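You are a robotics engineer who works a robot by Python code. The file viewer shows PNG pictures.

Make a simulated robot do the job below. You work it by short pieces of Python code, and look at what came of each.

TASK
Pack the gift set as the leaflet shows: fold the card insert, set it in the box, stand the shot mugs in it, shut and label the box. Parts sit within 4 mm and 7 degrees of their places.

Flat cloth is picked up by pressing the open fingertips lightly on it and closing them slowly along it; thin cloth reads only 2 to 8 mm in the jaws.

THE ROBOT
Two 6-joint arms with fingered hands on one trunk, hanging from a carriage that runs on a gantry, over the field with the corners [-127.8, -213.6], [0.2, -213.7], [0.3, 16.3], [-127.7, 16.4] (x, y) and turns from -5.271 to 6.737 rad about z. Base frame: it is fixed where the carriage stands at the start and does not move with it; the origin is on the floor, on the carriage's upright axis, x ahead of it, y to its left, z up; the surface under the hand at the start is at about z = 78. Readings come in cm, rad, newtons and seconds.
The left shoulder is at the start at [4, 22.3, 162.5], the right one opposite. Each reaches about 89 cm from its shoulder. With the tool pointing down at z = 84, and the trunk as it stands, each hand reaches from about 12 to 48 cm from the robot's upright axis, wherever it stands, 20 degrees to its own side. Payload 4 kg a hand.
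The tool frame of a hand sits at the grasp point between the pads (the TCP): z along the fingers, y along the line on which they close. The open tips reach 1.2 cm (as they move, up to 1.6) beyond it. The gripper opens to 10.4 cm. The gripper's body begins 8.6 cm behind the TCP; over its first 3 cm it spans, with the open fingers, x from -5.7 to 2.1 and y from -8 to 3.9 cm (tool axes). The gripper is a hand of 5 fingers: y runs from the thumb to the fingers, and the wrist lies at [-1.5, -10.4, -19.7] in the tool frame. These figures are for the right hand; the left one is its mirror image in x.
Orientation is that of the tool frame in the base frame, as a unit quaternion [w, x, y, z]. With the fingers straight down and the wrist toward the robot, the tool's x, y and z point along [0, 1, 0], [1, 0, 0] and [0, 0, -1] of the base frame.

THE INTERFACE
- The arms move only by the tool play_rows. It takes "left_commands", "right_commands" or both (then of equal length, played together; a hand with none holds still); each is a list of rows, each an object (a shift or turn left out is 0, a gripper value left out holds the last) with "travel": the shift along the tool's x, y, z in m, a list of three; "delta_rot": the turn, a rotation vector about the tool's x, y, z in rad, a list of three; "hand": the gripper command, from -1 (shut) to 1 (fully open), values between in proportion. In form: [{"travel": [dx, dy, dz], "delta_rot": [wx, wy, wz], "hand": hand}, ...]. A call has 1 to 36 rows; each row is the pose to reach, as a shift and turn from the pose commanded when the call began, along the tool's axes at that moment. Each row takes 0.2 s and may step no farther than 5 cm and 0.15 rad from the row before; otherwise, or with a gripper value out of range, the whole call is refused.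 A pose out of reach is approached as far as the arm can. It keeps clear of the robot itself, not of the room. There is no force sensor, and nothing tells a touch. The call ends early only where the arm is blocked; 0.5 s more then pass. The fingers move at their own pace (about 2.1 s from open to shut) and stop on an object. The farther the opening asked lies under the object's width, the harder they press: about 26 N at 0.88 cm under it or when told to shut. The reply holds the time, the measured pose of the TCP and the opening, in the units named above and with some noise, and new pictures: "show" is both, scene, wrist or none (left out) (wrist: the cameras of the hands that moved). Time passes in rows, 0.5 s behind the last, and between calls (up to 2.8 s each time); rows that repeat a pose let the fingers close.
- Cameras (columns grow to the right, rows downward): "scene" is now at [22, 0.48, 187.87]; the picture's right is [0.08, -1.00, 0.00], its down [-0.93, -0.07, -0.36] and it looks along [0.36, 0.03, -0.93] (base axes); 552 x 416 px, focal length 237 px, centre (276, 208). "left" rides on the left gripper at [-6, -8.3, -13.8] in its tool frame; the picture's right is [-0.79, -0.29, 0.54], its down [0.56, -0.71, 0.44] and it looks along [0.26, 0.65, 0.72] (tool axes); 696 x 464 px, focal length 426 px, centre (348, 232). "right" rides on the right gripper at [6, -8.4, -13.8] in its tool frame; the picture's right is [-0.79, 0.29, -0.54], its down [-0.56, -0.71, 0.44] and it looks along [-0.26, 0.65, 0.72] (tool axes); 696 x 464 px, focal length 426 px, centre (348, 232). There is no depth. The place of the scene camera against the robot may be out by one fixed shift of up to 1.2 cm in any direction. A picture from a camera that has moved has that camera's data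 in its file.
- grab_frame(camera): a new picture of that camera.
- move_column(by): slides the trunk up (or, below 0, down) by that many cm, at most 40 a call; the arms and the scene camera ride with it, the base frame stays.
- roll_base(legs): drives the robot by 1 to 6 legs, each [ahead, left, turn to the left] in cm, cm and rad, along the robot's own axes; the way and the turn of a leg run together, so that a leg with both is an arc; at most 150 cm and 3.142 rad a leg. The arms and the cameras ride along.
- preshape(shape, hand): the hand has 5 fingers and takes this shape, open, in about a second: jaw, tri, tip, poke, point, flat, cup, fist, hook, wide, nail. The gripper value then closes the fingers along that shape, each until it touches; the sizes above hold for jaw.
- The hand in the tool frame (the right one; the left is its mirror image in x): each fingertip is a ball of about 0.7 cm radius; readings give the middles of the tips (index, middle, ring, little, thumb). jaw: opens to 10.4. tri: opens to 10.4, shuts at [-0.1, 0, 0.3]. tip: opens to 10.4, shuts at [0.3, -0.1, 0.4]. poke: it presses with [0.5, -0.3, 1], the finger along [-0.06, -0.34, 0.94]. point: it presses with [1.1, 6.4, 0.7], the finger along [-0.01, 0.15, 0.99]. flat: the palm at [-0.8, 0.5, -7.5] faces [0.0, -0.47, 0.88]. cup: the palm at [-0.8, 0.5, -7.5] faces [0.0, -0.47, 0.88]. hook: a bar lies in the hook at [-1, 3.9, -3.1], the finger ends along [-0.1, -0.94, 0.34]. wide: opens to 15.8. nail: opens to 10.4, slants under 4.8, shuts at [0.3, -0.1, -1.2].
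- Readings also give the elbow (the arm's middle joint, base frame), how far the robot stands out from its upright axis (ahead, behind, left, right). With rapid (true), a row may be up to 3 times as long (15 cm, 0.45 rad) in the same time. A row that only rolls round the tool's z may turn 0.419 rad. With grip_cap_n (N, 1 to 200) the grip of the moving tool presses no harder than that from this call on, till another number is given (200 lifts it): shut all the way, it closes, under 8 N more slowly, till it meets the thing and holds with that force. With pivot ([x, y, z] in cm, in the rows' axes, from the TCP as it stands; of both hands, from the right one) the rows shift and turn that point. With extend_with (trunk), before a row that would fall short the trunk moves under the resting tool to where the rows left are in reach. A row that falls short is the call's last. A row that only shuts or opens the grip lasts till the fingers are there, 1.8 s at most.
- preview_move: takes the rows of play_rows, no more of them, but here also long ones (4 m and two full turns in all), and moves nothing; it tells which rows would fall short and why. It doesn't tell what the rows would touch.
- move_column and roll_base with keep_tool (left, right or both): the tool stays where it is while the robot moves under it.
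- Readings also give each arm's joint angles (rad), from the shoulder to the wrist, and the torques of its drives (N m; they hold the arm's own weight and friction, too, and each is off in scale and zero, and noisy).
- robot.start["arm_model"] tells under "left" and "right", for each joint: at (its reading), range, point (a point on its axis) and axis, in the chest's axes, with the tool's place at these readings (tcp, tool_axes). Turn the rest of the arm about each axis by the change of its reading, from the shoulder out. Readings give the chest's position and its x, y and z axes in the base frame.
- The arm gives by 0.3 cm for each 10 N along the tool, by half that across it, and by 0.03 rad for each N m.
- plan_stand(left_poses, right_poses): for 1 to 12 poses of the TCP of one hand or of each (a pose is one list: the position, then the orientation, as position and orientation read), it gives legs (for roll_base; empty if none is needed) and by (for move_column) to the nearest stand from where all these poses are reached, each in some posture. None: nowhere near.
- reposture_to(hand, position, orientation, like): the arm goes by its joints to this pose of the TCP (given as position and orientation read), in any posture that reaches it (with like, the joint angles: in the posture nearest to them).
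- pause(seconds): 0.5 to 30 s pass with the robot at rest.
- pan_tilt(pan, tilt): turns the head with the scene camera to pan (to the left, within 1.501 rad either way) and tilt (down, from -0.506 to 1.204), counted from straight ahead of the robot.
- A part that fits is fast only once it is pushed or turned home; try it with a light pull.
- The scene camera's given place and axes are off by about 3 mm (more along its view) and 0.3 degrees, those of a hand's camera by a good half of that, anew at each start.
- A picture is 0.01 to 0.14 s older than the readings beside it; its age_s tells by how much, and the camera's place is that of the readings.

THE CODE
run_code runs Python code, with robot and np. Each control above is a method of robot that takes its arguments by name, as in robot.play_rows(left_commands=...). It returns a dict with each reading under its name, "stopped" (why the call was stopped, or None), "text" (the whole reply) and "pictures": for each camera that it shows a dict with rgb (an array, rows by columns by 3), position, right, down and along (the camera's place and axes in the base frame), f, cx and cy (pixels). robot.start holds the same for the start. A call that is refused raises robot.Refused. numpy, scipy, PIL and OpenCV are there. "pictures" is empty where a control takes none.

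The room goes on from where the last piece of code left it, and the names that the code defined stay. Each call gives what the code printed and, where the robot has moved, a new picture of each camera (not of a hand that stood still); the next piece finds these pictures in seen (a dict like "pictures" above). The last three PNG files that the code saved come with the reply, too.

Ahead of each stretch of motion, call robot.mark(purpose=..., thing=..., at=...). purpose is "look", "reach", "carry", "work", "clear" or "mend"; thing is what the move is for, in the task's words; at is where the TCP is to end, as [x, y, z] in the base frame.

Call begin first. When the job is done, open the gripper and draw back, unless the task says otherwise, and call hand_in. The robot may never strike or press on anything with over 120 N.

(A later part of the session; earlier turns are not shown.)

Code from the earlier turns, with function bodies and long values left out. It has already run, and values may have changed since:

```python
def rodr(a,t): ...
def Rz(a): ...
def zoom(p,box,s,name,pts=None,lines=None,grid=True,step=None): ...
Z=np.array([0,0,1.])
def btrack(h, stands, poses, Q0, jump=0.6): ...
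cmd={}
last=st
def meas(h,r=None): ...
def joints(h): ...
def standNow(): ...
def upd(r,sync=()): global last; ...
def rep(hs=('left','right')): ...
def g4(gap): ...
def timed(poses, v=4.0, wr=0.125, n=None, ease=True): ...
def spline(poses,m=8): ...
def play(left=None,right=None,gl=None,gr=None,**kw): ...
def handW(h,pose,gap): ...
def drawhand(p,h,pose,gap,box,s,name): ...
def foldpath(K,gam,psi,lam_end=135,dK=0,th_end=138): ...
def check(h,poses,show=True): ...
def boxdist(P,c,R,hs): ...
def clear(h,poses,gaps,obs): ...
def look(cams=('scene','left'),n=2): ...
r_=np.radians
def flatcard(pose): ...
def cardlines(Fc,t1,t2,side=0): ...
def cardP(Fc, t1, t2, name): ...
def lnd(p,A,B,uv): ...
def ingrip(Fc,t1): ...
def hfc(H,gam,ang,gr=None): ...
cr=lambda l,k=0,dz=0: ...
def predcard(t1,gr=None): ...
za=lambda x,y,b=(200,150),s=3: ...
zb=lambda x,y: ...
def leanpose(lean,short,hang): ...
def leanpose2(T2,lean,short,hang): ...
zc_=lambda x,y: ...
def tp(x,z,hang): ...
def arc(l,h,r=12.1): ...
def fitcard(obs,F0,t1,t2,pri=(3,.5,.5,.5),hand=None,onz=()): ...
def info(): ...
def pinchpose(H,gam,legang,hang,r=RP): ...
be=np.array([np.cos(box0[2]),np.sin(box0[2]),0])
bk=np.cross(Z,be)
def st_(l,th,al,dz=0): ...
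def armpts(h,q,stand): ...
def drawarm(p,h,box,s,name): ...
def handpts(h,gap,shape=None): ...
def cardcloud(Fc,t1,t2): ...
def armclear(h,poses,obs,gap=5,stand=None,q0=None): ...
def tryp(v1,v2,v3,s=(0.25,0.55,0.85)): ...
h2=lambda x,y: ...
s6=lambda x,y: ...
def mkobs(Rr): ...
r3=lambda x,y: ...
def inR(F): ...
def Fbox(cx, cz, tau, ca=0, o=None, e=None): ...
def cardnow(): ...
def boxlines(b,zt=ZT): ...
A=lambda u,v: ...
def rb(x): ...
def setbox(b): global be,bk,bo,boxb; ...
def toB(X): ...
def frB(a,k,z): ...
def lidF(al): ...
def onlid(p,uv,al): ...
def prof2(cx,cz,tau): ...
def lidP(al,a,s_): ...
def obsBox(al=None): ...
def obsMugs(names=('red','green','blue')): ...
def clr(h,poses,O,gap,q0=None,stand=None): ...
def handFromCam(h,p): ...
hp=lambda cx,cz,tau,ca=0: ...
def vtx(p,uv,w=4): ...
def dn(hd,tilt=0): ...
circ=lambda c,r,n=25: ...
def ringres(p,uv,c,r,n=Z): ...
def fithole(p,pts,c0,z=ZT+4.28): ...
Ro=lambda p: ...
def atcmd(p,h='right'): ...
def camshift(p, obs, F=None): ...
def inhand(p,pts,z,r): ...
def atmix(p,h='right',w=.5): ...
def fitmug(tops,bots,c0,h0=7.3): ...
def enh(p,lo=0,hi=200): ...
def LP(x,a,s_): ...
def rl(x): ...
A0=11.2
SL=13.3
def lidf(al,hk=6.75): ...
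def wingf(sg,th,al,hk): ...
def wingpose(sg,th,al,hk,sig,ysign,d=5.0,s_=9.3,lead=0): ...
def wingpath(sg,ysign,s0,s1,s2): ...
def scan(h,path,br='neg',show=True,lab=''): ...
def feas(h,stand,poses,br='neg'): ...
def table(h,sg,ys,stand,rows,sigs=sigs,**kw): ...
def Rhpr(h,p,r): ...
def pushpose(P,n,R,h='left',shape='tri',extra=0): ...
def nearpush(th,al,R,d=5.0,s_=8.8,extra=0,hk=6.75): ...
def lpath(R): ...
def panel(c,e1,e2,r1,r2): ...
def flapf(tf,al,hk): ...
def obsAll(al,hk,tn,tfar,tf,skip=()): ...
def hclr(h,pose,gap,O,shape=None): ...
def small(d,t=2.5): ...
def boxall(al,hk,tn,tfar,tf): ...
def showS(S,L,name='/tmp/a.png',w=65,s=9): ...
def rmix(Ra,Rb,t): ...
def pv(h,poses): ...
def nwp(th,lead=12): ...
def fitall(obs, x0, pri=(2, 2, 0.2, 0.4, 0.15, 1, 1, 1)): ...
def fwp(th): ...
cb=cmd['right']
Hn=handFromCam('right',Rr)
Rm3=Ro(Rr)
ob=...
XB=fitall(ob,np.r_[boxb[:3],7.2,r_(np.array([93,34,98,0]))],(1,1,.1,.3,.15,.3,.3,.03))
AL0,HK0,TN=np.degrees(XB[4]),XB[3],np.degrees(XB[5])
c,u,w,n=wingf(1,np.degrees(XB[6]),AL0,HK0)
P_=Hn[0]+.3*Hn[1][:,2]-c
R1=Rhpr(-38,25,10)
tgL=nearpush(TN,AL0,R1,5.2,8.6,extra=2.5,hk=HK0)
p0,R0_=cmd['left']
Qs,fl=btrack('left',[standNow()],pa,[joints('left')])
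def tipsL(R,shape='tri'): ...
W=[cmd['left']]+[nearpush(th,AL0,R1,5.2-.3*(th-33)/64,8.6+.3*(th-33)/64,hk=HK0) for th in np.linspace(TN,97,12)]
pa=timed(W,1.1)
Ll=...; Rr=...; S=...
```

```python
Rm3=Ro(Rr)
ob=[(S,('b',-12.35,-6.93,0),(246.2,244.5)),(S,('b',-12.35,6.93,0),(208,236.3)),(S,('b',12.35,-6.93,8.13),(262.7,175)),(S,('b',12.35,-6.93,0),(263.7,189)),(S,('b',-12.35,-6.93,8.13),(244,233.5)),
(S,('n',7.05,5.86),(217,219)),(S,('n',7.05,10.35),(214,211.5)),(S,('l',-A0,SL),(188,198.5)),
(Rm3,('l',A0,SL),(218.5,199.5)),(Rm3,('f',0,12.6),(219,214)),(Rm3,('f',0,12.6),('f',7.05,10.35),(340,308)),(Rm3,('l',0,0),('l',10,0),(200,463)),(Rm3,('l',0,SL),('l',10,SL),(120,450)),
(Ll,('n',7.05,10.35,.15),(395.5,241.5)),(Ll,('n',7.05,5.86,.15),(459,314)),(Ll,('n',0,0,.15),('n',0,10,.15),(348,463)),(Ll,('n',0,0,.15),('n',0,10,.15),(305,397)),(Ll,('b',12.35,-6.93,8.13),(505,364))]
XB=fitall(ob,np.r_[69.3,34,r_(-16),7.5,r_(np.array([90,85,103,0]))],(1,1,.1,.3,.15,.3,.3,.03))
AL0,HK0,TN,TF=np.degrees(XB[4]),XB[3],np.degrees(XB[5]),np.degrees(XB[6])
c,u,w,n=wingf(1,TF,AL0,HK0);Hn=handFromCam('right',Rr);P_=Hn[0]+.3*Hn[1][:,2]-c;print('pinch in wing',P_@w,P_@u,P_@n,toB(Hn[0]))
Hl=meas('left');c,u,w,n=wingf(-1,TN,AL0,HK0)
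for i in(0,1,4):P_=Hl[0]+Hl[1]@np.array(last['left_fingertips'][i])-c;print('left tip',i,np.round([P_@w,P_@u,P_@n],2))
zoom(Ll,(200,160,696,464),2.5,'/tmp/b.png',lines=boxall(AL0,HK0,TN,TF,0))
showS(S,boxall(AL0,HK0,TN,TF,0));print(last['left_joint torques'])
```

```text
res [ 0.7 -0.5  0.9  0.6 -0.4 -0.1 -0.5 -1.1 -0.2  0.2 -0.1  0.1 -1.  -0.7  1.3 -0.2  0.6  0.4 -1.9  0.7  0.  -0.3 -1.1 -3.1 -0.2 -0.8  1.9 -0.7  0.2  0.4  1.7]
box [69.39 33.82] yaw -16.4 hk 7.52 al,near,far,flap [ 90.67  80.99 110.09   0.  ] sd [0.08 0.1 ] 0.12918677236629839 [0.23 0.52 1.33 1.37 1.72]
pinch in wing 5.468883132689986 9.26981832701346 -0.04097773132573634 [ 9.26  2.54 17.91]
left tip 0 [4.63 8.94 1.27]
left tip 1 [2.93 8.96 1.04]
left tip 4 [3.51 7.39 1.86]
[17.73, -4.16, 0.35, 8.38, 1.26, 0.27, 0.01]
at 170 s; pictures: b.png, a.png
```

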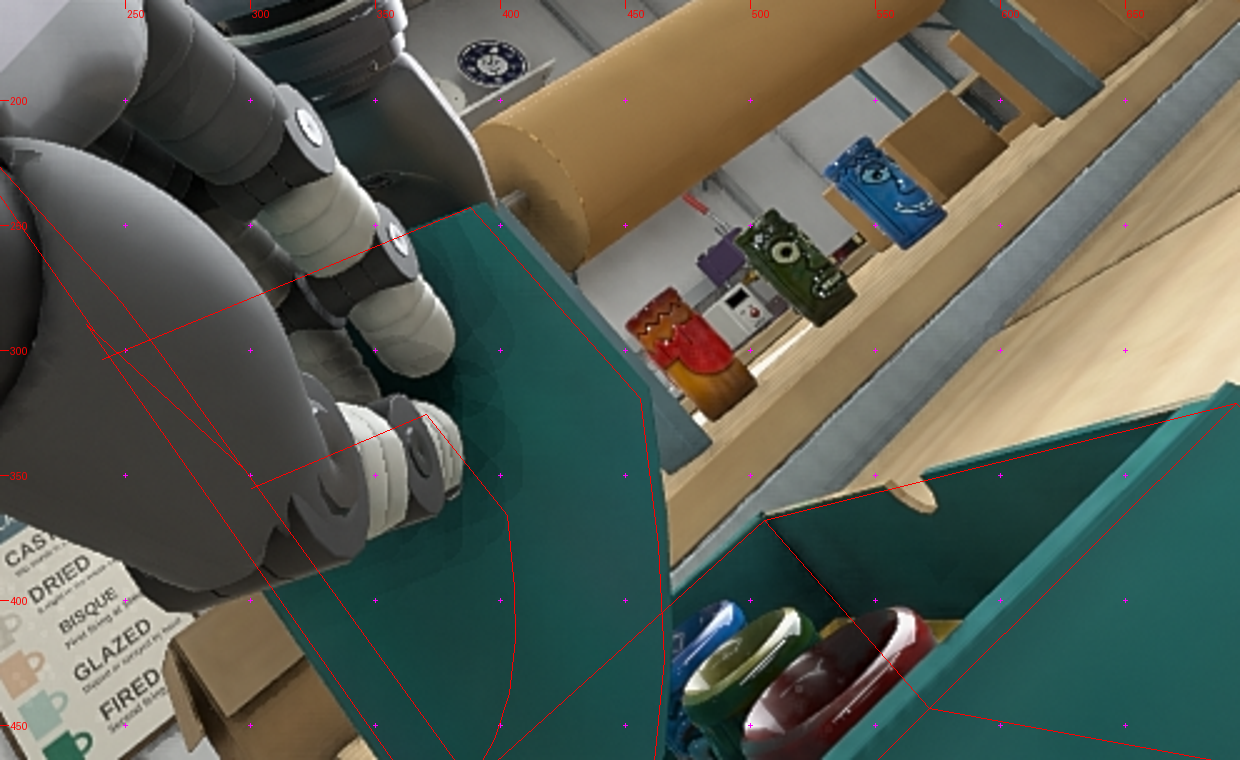

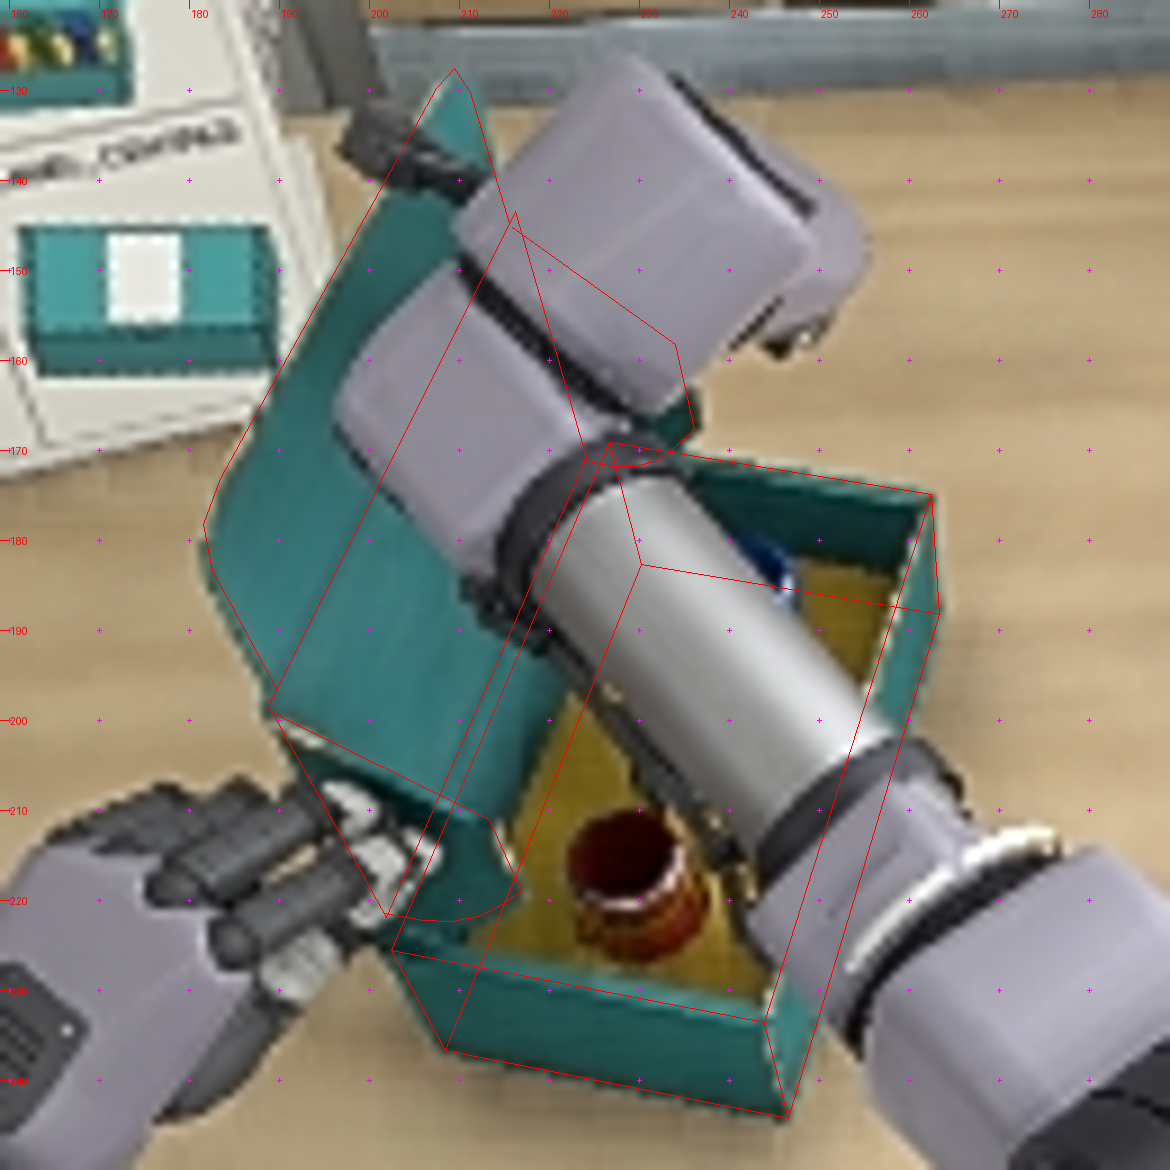

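```python
def wpt(sg,th,al,hk,d,s_,n_):
    c,u,w,n=wingf(sg,th,al,hk);return c+d*w+s_*u+n_*n
DL=(2.93,8.96,1.0);DR=(5.47,9.27,0)
PL0=wpt(-1,TN,AL0,HK0,*DL);PR0=wpt(1,TF,AL0,HK0,*DR);cL,cR=cmd['left'],cmd['right'];keep=boxb.copy()
setbox([68.5,34.4,r_(-19),*keep[3:]]);AL1=87
PL1=wpt(-1,102,AL1,HK0,*DL);PR1=wpt(1,97,AL1,HK0,*DR)
dR=rodr(be,r_(AL0-AL1))@Rz(r_(14.5))
tL=(cL[0]+PL1-PL0,cL[1]);Rr1=dR@cR[1];tR=(cR[0]+.3*cR[1][:,2]+PR1-PR0-.3*Rr1[:,2],Rr1)
print(tL[0]-cL[0],tR[0]-cR[0],dR@Z@bk)
pl=timed([cL,tL],n=6);pr=timed([cR,tR],n=6);check('left',pl);check('right',pr)
print(small(hclr('right',tR,.3,obsAll(AL1,HK0,100,98,0,('fw',)))))
robot.mark(purpose='work',thing='wings of the lid',at=tR[0].tolist())
play(left=pl,right=pr);rep();print(last['left_fingertips'])
S,Ll,Rr=look(('scene','left','right'),3)
zoom(Ll,(200,160,696,464),2.5,'/tmp/b.png',lines=boxall(AL1,HK0,102,97,0))
zoom(Ro(Rr),(0,100,560,464),2.2,'/tmp/c.png',lines=boxall(AL1,HK0,102,97,0))
showS(S,boxall(AL1,HK0,102,97,0))
```

```text
[ 0.24 -0.14 -0.2 ] [-0.02 -1.12 -0.36] -0.06402843806269241
left rows 6 fail -1 margin 0.33 maxstep 0.01 qend [ 0.59 -0.07  1.07  1.7  -1.2  -1.72]
right rows 6 fail -1 margin 0.22 maxstep 0.08 qend [ 0.88 -0.12  0.89 -0.29 -1.03  0.99]
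{}
t 171.4 stand [ -0.09  16.1    0.47 127.09]
left [58.04 41.57 94.44] z [ 0.72 -0.55 -0.42] y [ 0.22 -0.39  0.89] gap 0.38 q [ 0.58 -0.07  1.09  1.69 -1.19 -1.71] err [-0.09  0.13  0.01] [-0.001, 0.0, 0.007]
right [78.87 32.53 95.74] z [ 0.12  0.42 -0.9 ] y [ 0.97 -0.25  0.01] gap 0.0 q [ 0.88 -0.12  0.9  -0.3  -1.03  0.99] err [0.03 0.07 0.34] [-0.004, -0.008, -0.004]
[[-0.57, 0.82, 0.39], [1.0, 0.91, 0.44], [2.58, -0.68, -5.51], [4.13, -1.0, -6.19], [0.05, -0.93, 0.34]]
at 171 s; pictures: scene, right, left, b.png, c.png, a.png
```

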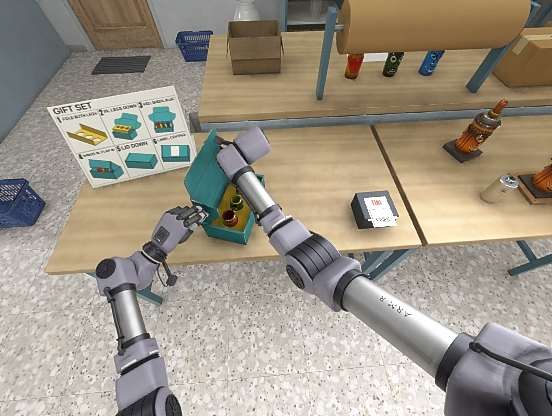

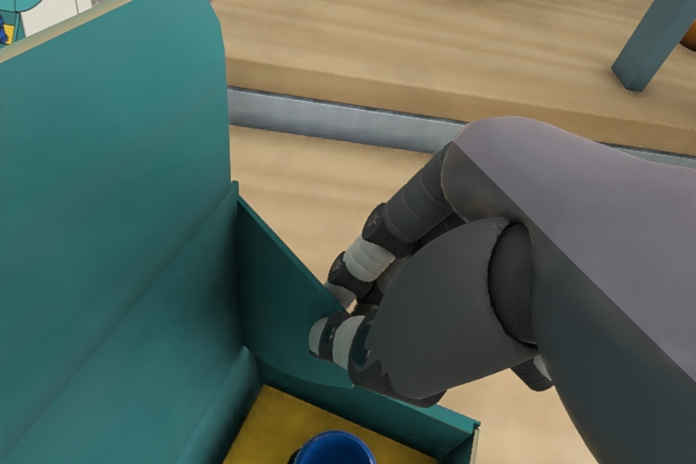

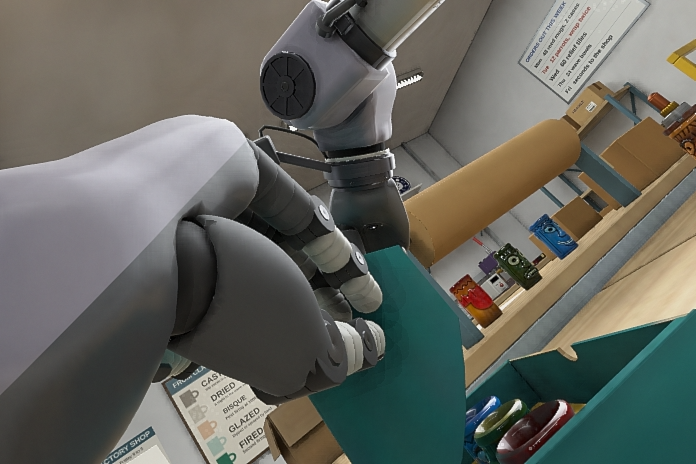

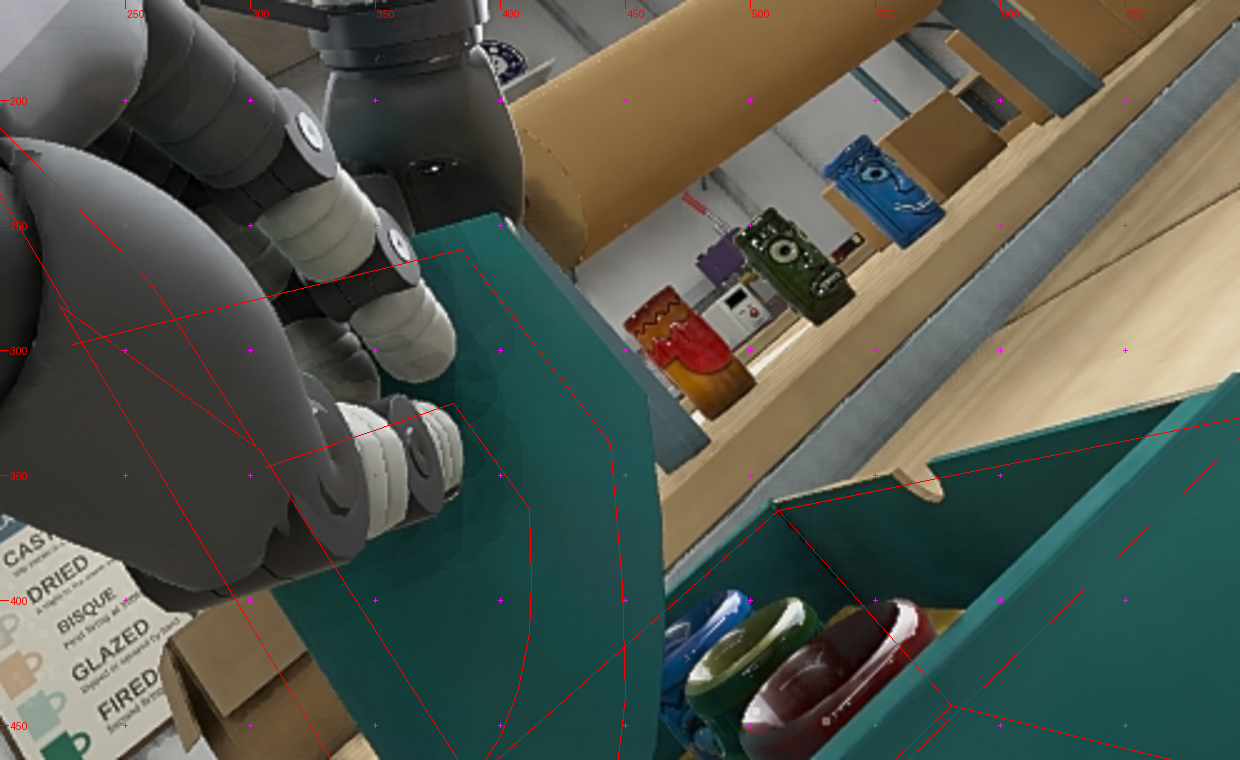

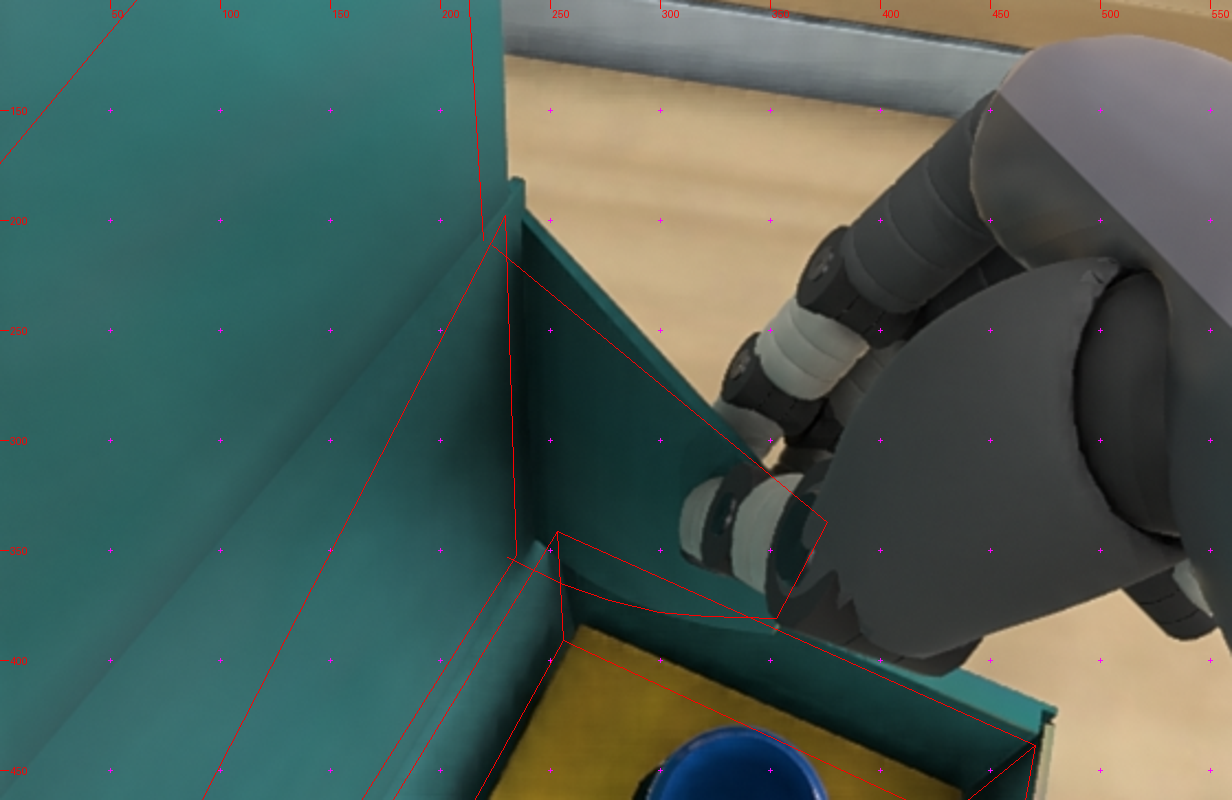

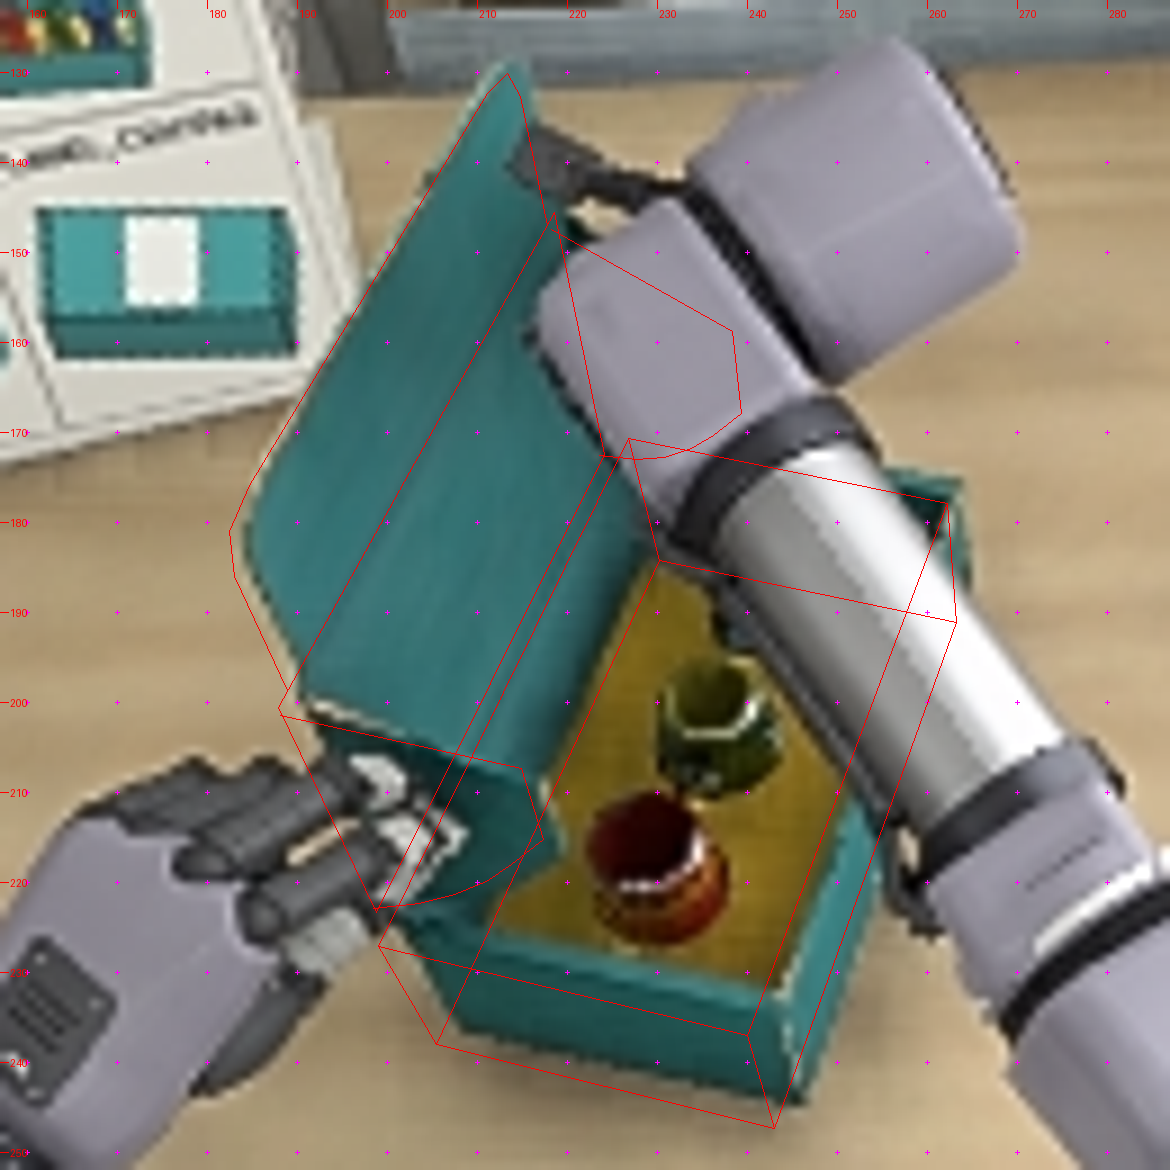

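```python
Rm3=Ro(Rr)
ob=[(S,('b',-12.35,-6.93,0),(246,244.7)),(S,('b',-12.35,6.93,0),(208,236.3)),(S,('b',12.35,-6.93,8.13),(263.8,175.2)),(S,('b',-12.35,-6.93,8.13),(243.7,233.5)),
(S,('n',7.05,5.86),(219,217)),(S,('n',7.05,10.35),(216.7,209)),(S,('l',-A0,SL),(190,199)),
(Rm3,('l',A0,SL),(238,181)),(Rm3,('f',0,12.6),(238,198)),(Rm3,('f',0,12.6),('f',7.05,10.35),(335,303)),(Rm3,('l',0,0),('l',10,0),(172,463)),(Rm3,('l',0,SL),('l',10,SL),(5,450)),(Rm3,('b',12.35,-6.93,8.13),(480,422)),(Rm3,('f',7.05,5.86),(352,386)),
(Ll,('n',7.05,10.35,.15),(399,245)),(Ll,('n',7.05,5.86,.15),(459,318)),(Ll,('n',0,0,.15),('n',0,10,.15),(349,463)),(Ll,('n',0,0,.15),('n',0,10,.15),(309,397)),(Ll,('b',12.35,-6.93,8.13),(509,360))]
XB=fitall(ob,np.r_[69.3,33.8,r_(-16.4),7.5,r_(np.array([87,88,105,0]))],(1,1,.1,.3,.15,.3,.3,.03))
AL0,HK0,TN,TF=np.degrees(XB[4]),XB[3],np.degrees(XB[5]),np.degrees(XB[6])
c,u,w,n=wingf(1,TF,AL0,HK0);Hn=handFromCam('right',Rr);P_=Hn[0]+.3*Hn[1][:,2]-c;print('pinch in wing',P_@w,P_@u,P_@n,toB(Hn[0]),'hand th',np.degrees(np.arctan2(Hn[1][:,1]@be,Hn[1][:,1]@bk)))
Hl=meas('left');c,u,w,n=wingf(-1,TN,AL0,HK0)
for i in(0,1,4):P_=Hl[0]+Hl[1]@np.array(last['left_fingertips'][i])-c;print('left tip',i,np.round([P_@w,P_@u,P_@n],2))
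zoom(Rm3,(0,100,560,464),2.2,'/tmp/c.png',lines=boxall(AL0,HK0,TN,TF,0))
print(last['right_fingertips'],last['right_joint torques'])
```

```text
res [ 0.5  0.3  0.9  0.3 -0.1  1.  -0.2  1.4  0.1 -0.1 -0.7 -0.   0.9 -0.9  0.9  0.7 -1.5 -0.6  0.  -0.9 -2.1 -0.8 -0.1 -1.3 -1.  -2.3 -0.8 -0.5  0.9 -0.5  0.4
  0.2  1.3]
box [69.27 33.59] yaw -17.8 hk 7.52 al,near,far,flap [ 88.53  89.64 107.41   0.  ] sd [0.08 0.09] 0.1280465720523873 [0.23 0.58 1.28 1.26 1.72]
pinch in wing 5.607430473120251 9.348676732786007 -0.0846037158333621 [ 9.44  1.98 17.78] hand th 86.69243327506294
left tip 0 [4.17 8.68 1.53]
left tip 1 [2.79 8.95 0.84]
left tip 4 [3.11 7.21 1.92]
[[0.61, 0.81, 0.43], [-0.93, 0.24, 0.39], [-2.69, -0.43, -6.55], [-4.29, -0.68, -7.05], [0.23, -0.69, 0.14]] [21.28, -1.01, -0.4, 5.9, -0.37, 0.08, 0.02]
at 171 s; pictures: c.png
```

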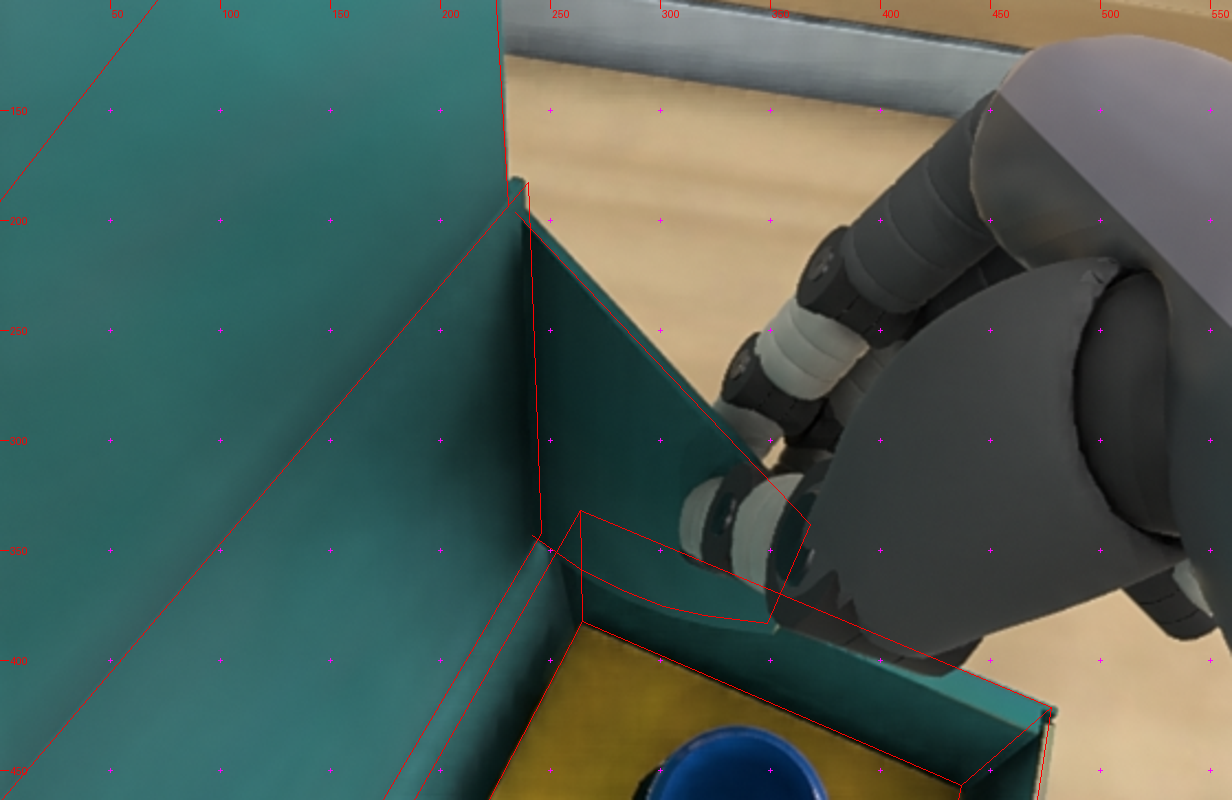

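```python
DL=(2.79,8.95,0.84);DR=(5.6,9.35,0)
ST=dict(PL=wpt(-1,TN,AL0,HK0,*DL),PR=wpt(1,TF,AL0,HK0,*DR),cL=cmd['left'],cR=cmd['right'],al=AL0)
def both(al,tn,tf,hk=None,spin=1.0,yaw=0):
    hk=HK0 if hk is None else hk
    L=(ST['cL'][0]+wpt(-1,tn,al,hk,*DL)-ST['PL'],ST['cL'][1])
    Rr1=rodr(be,r_((ST['al']-al)*spin))@Rz(r_(yaw))@ST['cR'][1]
    return L,(ST['cR'][0]+.3*ST['cR'][1][:,2]+wpt(1,tf,al,hk,*DR)-ST['PR']-.3*Rr1[:,2],Rr1)
seq=[(87.5,93,104.5),(85.5,97,101.5),(82.5,99.5,99.5),(79,100,99),(75.5,100,99),(73,100,99),(72.3,100,99)]
pp=[both(*s_) for s_ in seq];pl=[p[0] for p in pp];pr=[p[1] for p in pp]
full=[both(a,100,99) for a in np.linspace(70,46,7)]
check('left',pl+[p[0] for p in full]);check('right',pr+[p[1] for p in full]);pv('left',pl+[p[0] for p in full]);pv('right',pr+[p[1] for p in full])
print(small(hclr('right',full[-1][1],.3,obsAll(46,HK0,100,99,0,('fw',)))),small(hclr('left',full[-1][0],.3,obsAll(46,HK0,100,99,0,('nw',)))))
robot.mark(purpose='work',thing='lid and its wings',at=full[-1][1][0].tolist())
play(left=pl,right=pr);rep();print(last['left_fingertips'],last['right_joint torques'])
S,Ll,Rr=look(('scene','left','right'),3)
zoom(Ll,(200,160,696,464),2.5,'/tmp/b.png',lines=boxall(72.3,HK0,100,99,0))
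zoom(Ro(Rr),(0,100,560,464),2.2,'/tmp/c.png',lines=boxall(72.3,HK0,100,99,0))
showS(S,boxall(72.3,HK0,100,99,0))
```

```text
left rows 14 fail -1 margin 0.26 maxstep 0.02 qend [ 0.5  -0.14  1.05  1.67 -1.18 -1.83]
right rows 14 fail -1 margin 0.29 maxstep 0.16 qend [ 0.5   0.09  1.12  0.58 -0.37  0.78]
preview left 14 every row is in reach
preview right 14 every row is in reach
{'front': 0.3, 'far': 0.4, 'mugs': 2.3} {'near': 2.1, 'lid': 1.1}
t 173.4 stand [ -0.09  16.1    0.47 127.09]
left [57.68 39.04 93.38] z [ 0.72 -0.55 -0.42] y [ 0.22 -0.39  0.89] gap 0.38 q [ 0.53 -0.11  1.11  1.66 -1.18 -1.73] err [-0.19  0.1   0.18] [0.001, -0.002, 0.005]
right [78.83 29.54 93.79] z [ 0.19  0.65 -0.74] y [ 0.97 -0.25  0.03] gap 0.0 q [ 0.68 -0.02  1.13 -0.02 -0.85  0.98] err [ 0.03 -0.2   0.42] [0.003, -0.007, 0.001]
[[-0.57, 0.82, 0.39], [1.01, 0.95, 0.47], [2.58, -0.68, -5.51], [4.13, -1.0, -6.19], [0.05, -0.93, 0.34]] [17.59, 0.88, -0.53, 4.93, -0.42, 0.07, 0.06]
at 173 s; pictures: scene, right, left, b.png, c.png, a.png
```

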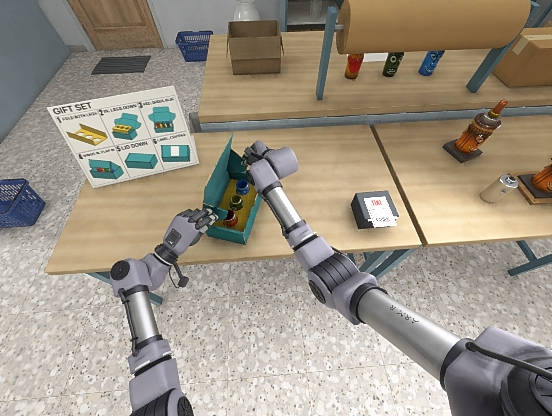

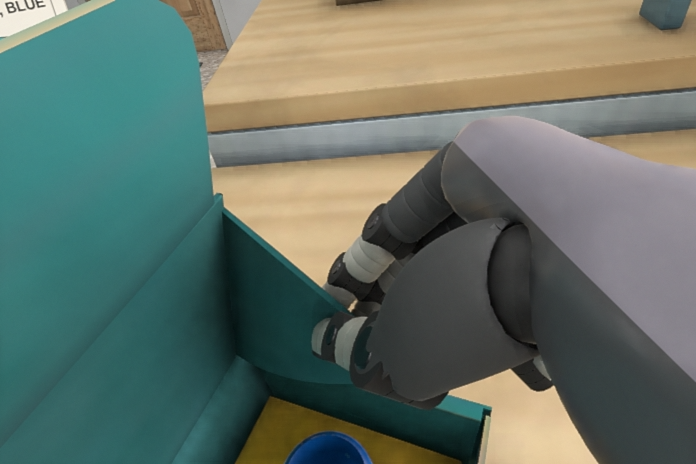

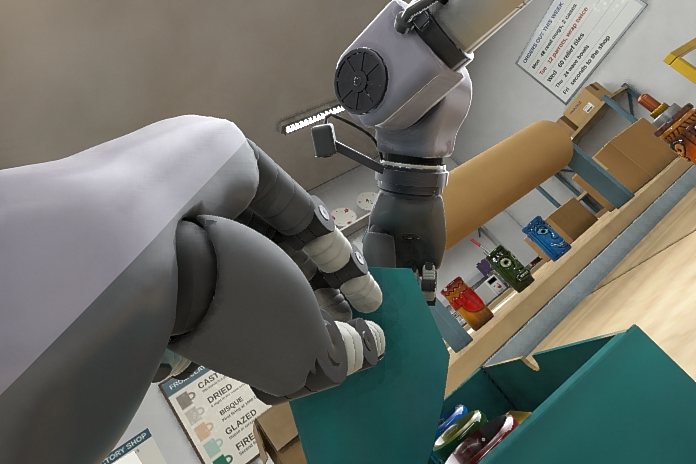

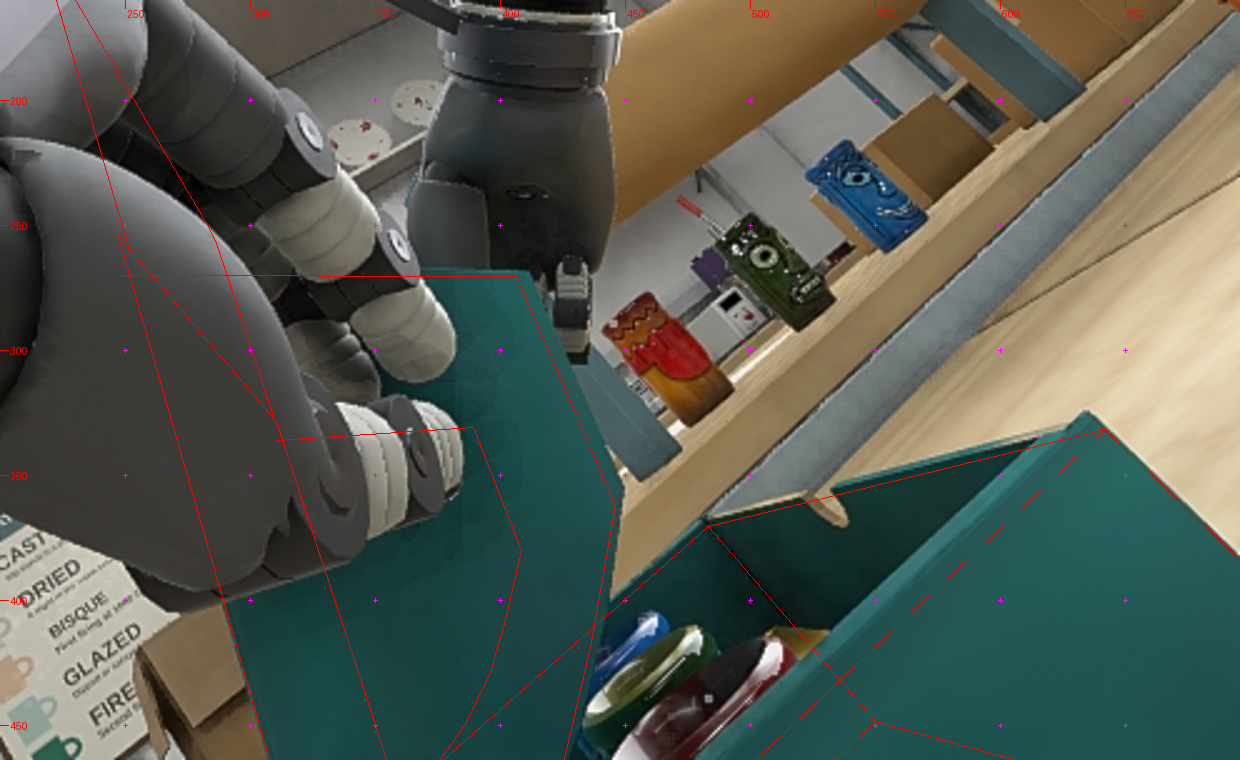

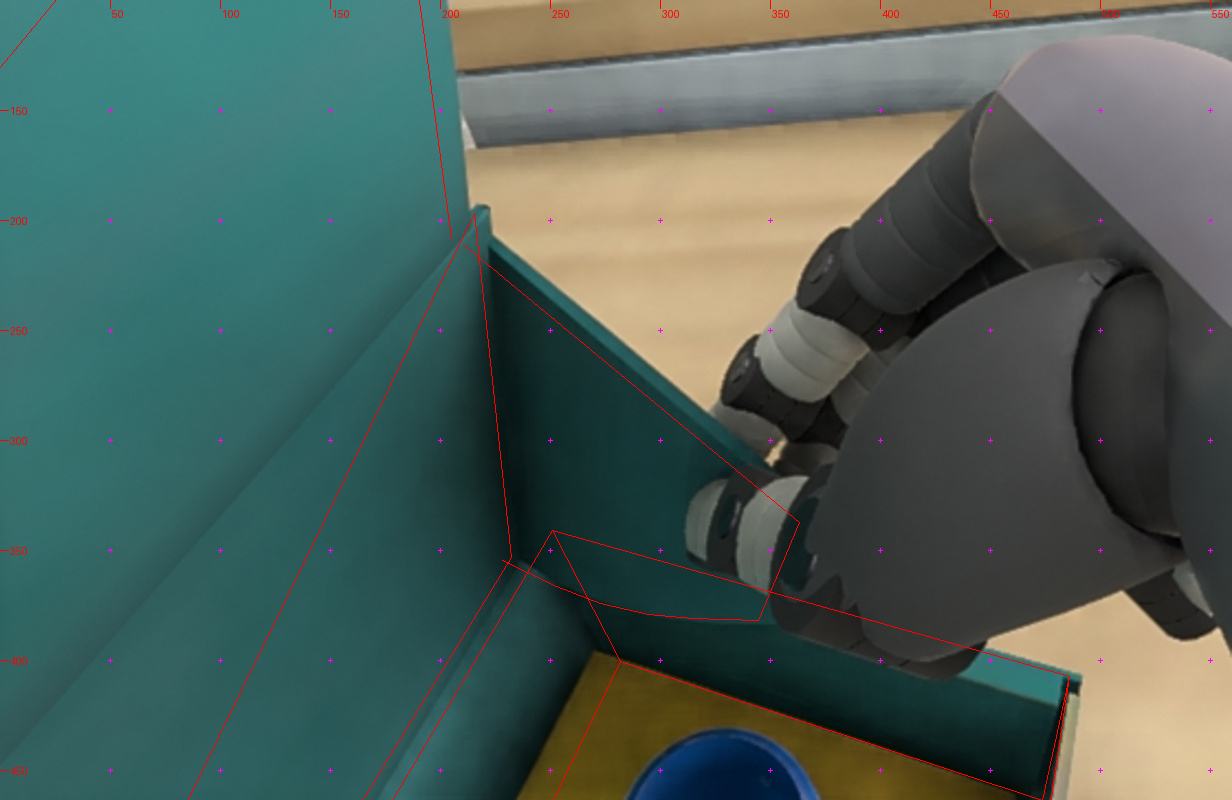

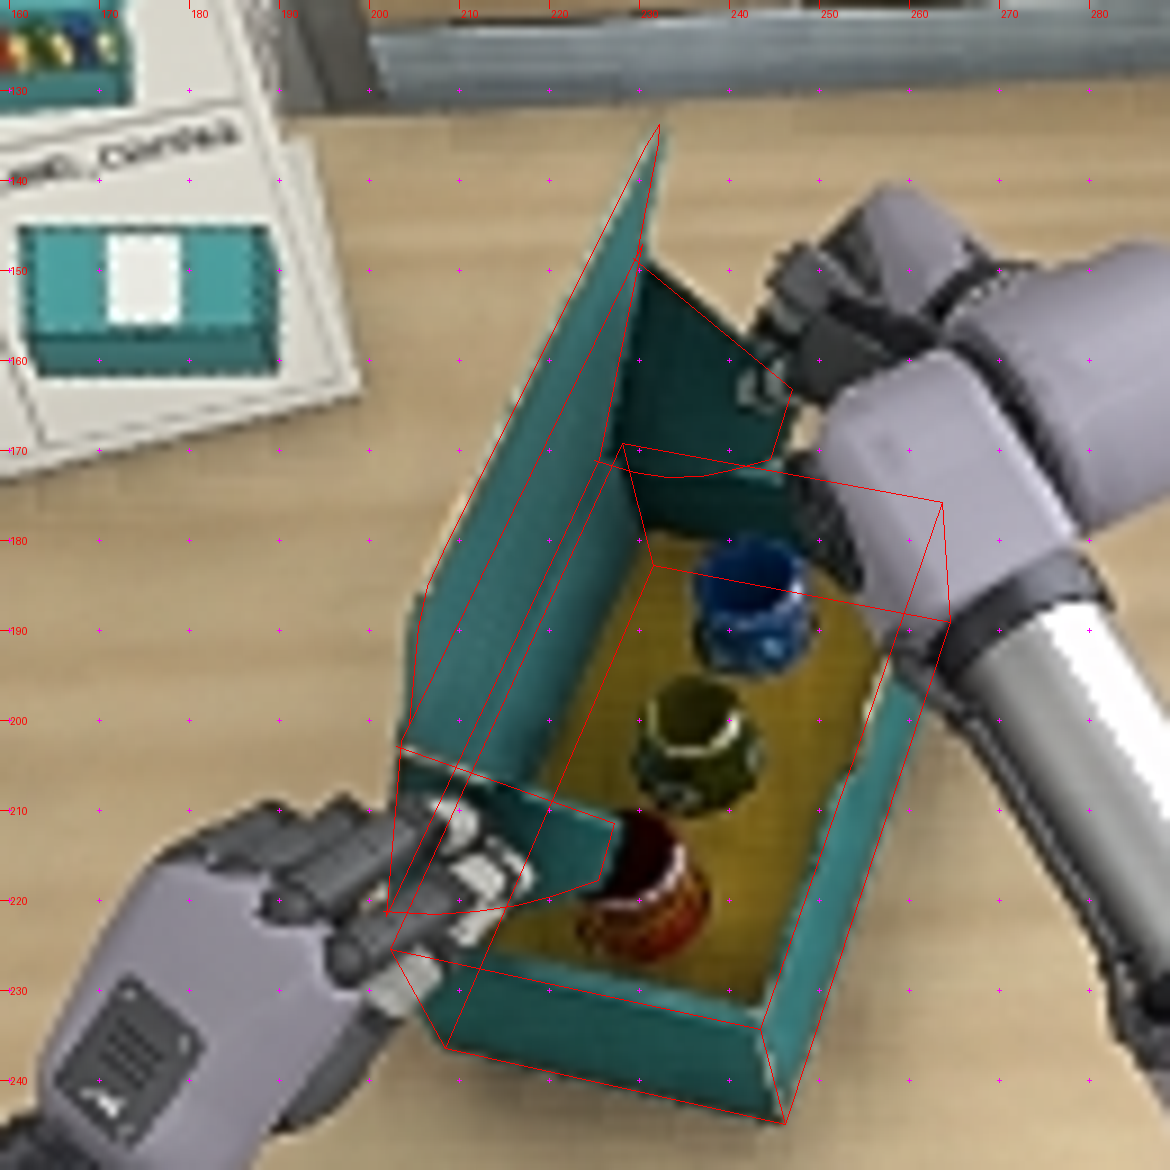

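```python
def both2(al,tn,tf):
    sp=((ST['al']-72.3)+(72.3-al)*.68)/(ST['al']-al);return both(al,tn,tf,spin=sp)
seq=[(70.5,100,99),(67,100,99),(63,100,99),(59,100,99),(55,99.5,98.5),(51.5,99,98),(48.5,98,97),(47,97,96),(46.5,97,96)]
pp=[both2(*s_) for s_ in seq];pl=[p[0] for p in pp];pr=[p[1] for p in pp]
check('right',pr);print(small(hclr('right',pr[-1],.3,obsAll(46.5,HK0,97,96,0,('fw',)))))
play(left=pl,right=pr);rep();print(last['left_fingertips'],last['right_joint torques'])
S,Ll,Rr=look(('scene','left','right'),3)
zoom(Ll,(200,160,696,464),2.5,'/tmp/b.png',lines=boxall(47,HK0,97,96,0))
zoom(Ro(Rr),(0,100,560,464),2.2,'/tmp/c.png',lines=boxall(47,HK0,97,96,0))
showS(S,boxall(47,HK0,97,96,0))
```

```text
right rows 9 fail -1 margin 0.38 maxstep 0.06 qend [ 0.53  0.07  1.13  0.33 -0.5   0.91]
{'front': 1.1, 'far': 1.1, 'mugs': 2.4}
t 175.7 stand [ -0.09  16.1    0.47 127.09]
left [56.65 36.42 90.02] z [ 0.72 -0.56 -0.42] y [ 0.22 -0.39  0.89] gap 0.37 q [ 0.49 -0.14  1.08  1.66 -1.18 -1.82] err [-0.23  0.07 -0.05] [-0.002, 0.001, 0.003]
right [78.48 27.1  89.65] z [ 0.25  0.83 -0.49] y [ 0.96 -0.26  0.04] gap 0.0 q [ 0.53  0.07  1.14  0.34 -0.5   0.91] err [ 0.14 -0.24  0.63] [0.008, -0.008, -0.002]
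[[-0.57, 0.82, 0.39], [1.02, 0.79, 0.44], [2.58, -0.68, -5.51], [4.13, -1.0, -6.19], [0.05, -0.93, 0.34]] [15.31, 2.33, -0.39, 4.35, -0.59, -0.13, -0.09]
at 176 s; pictures: scene, right, left, b.png, c.png, a.png
```

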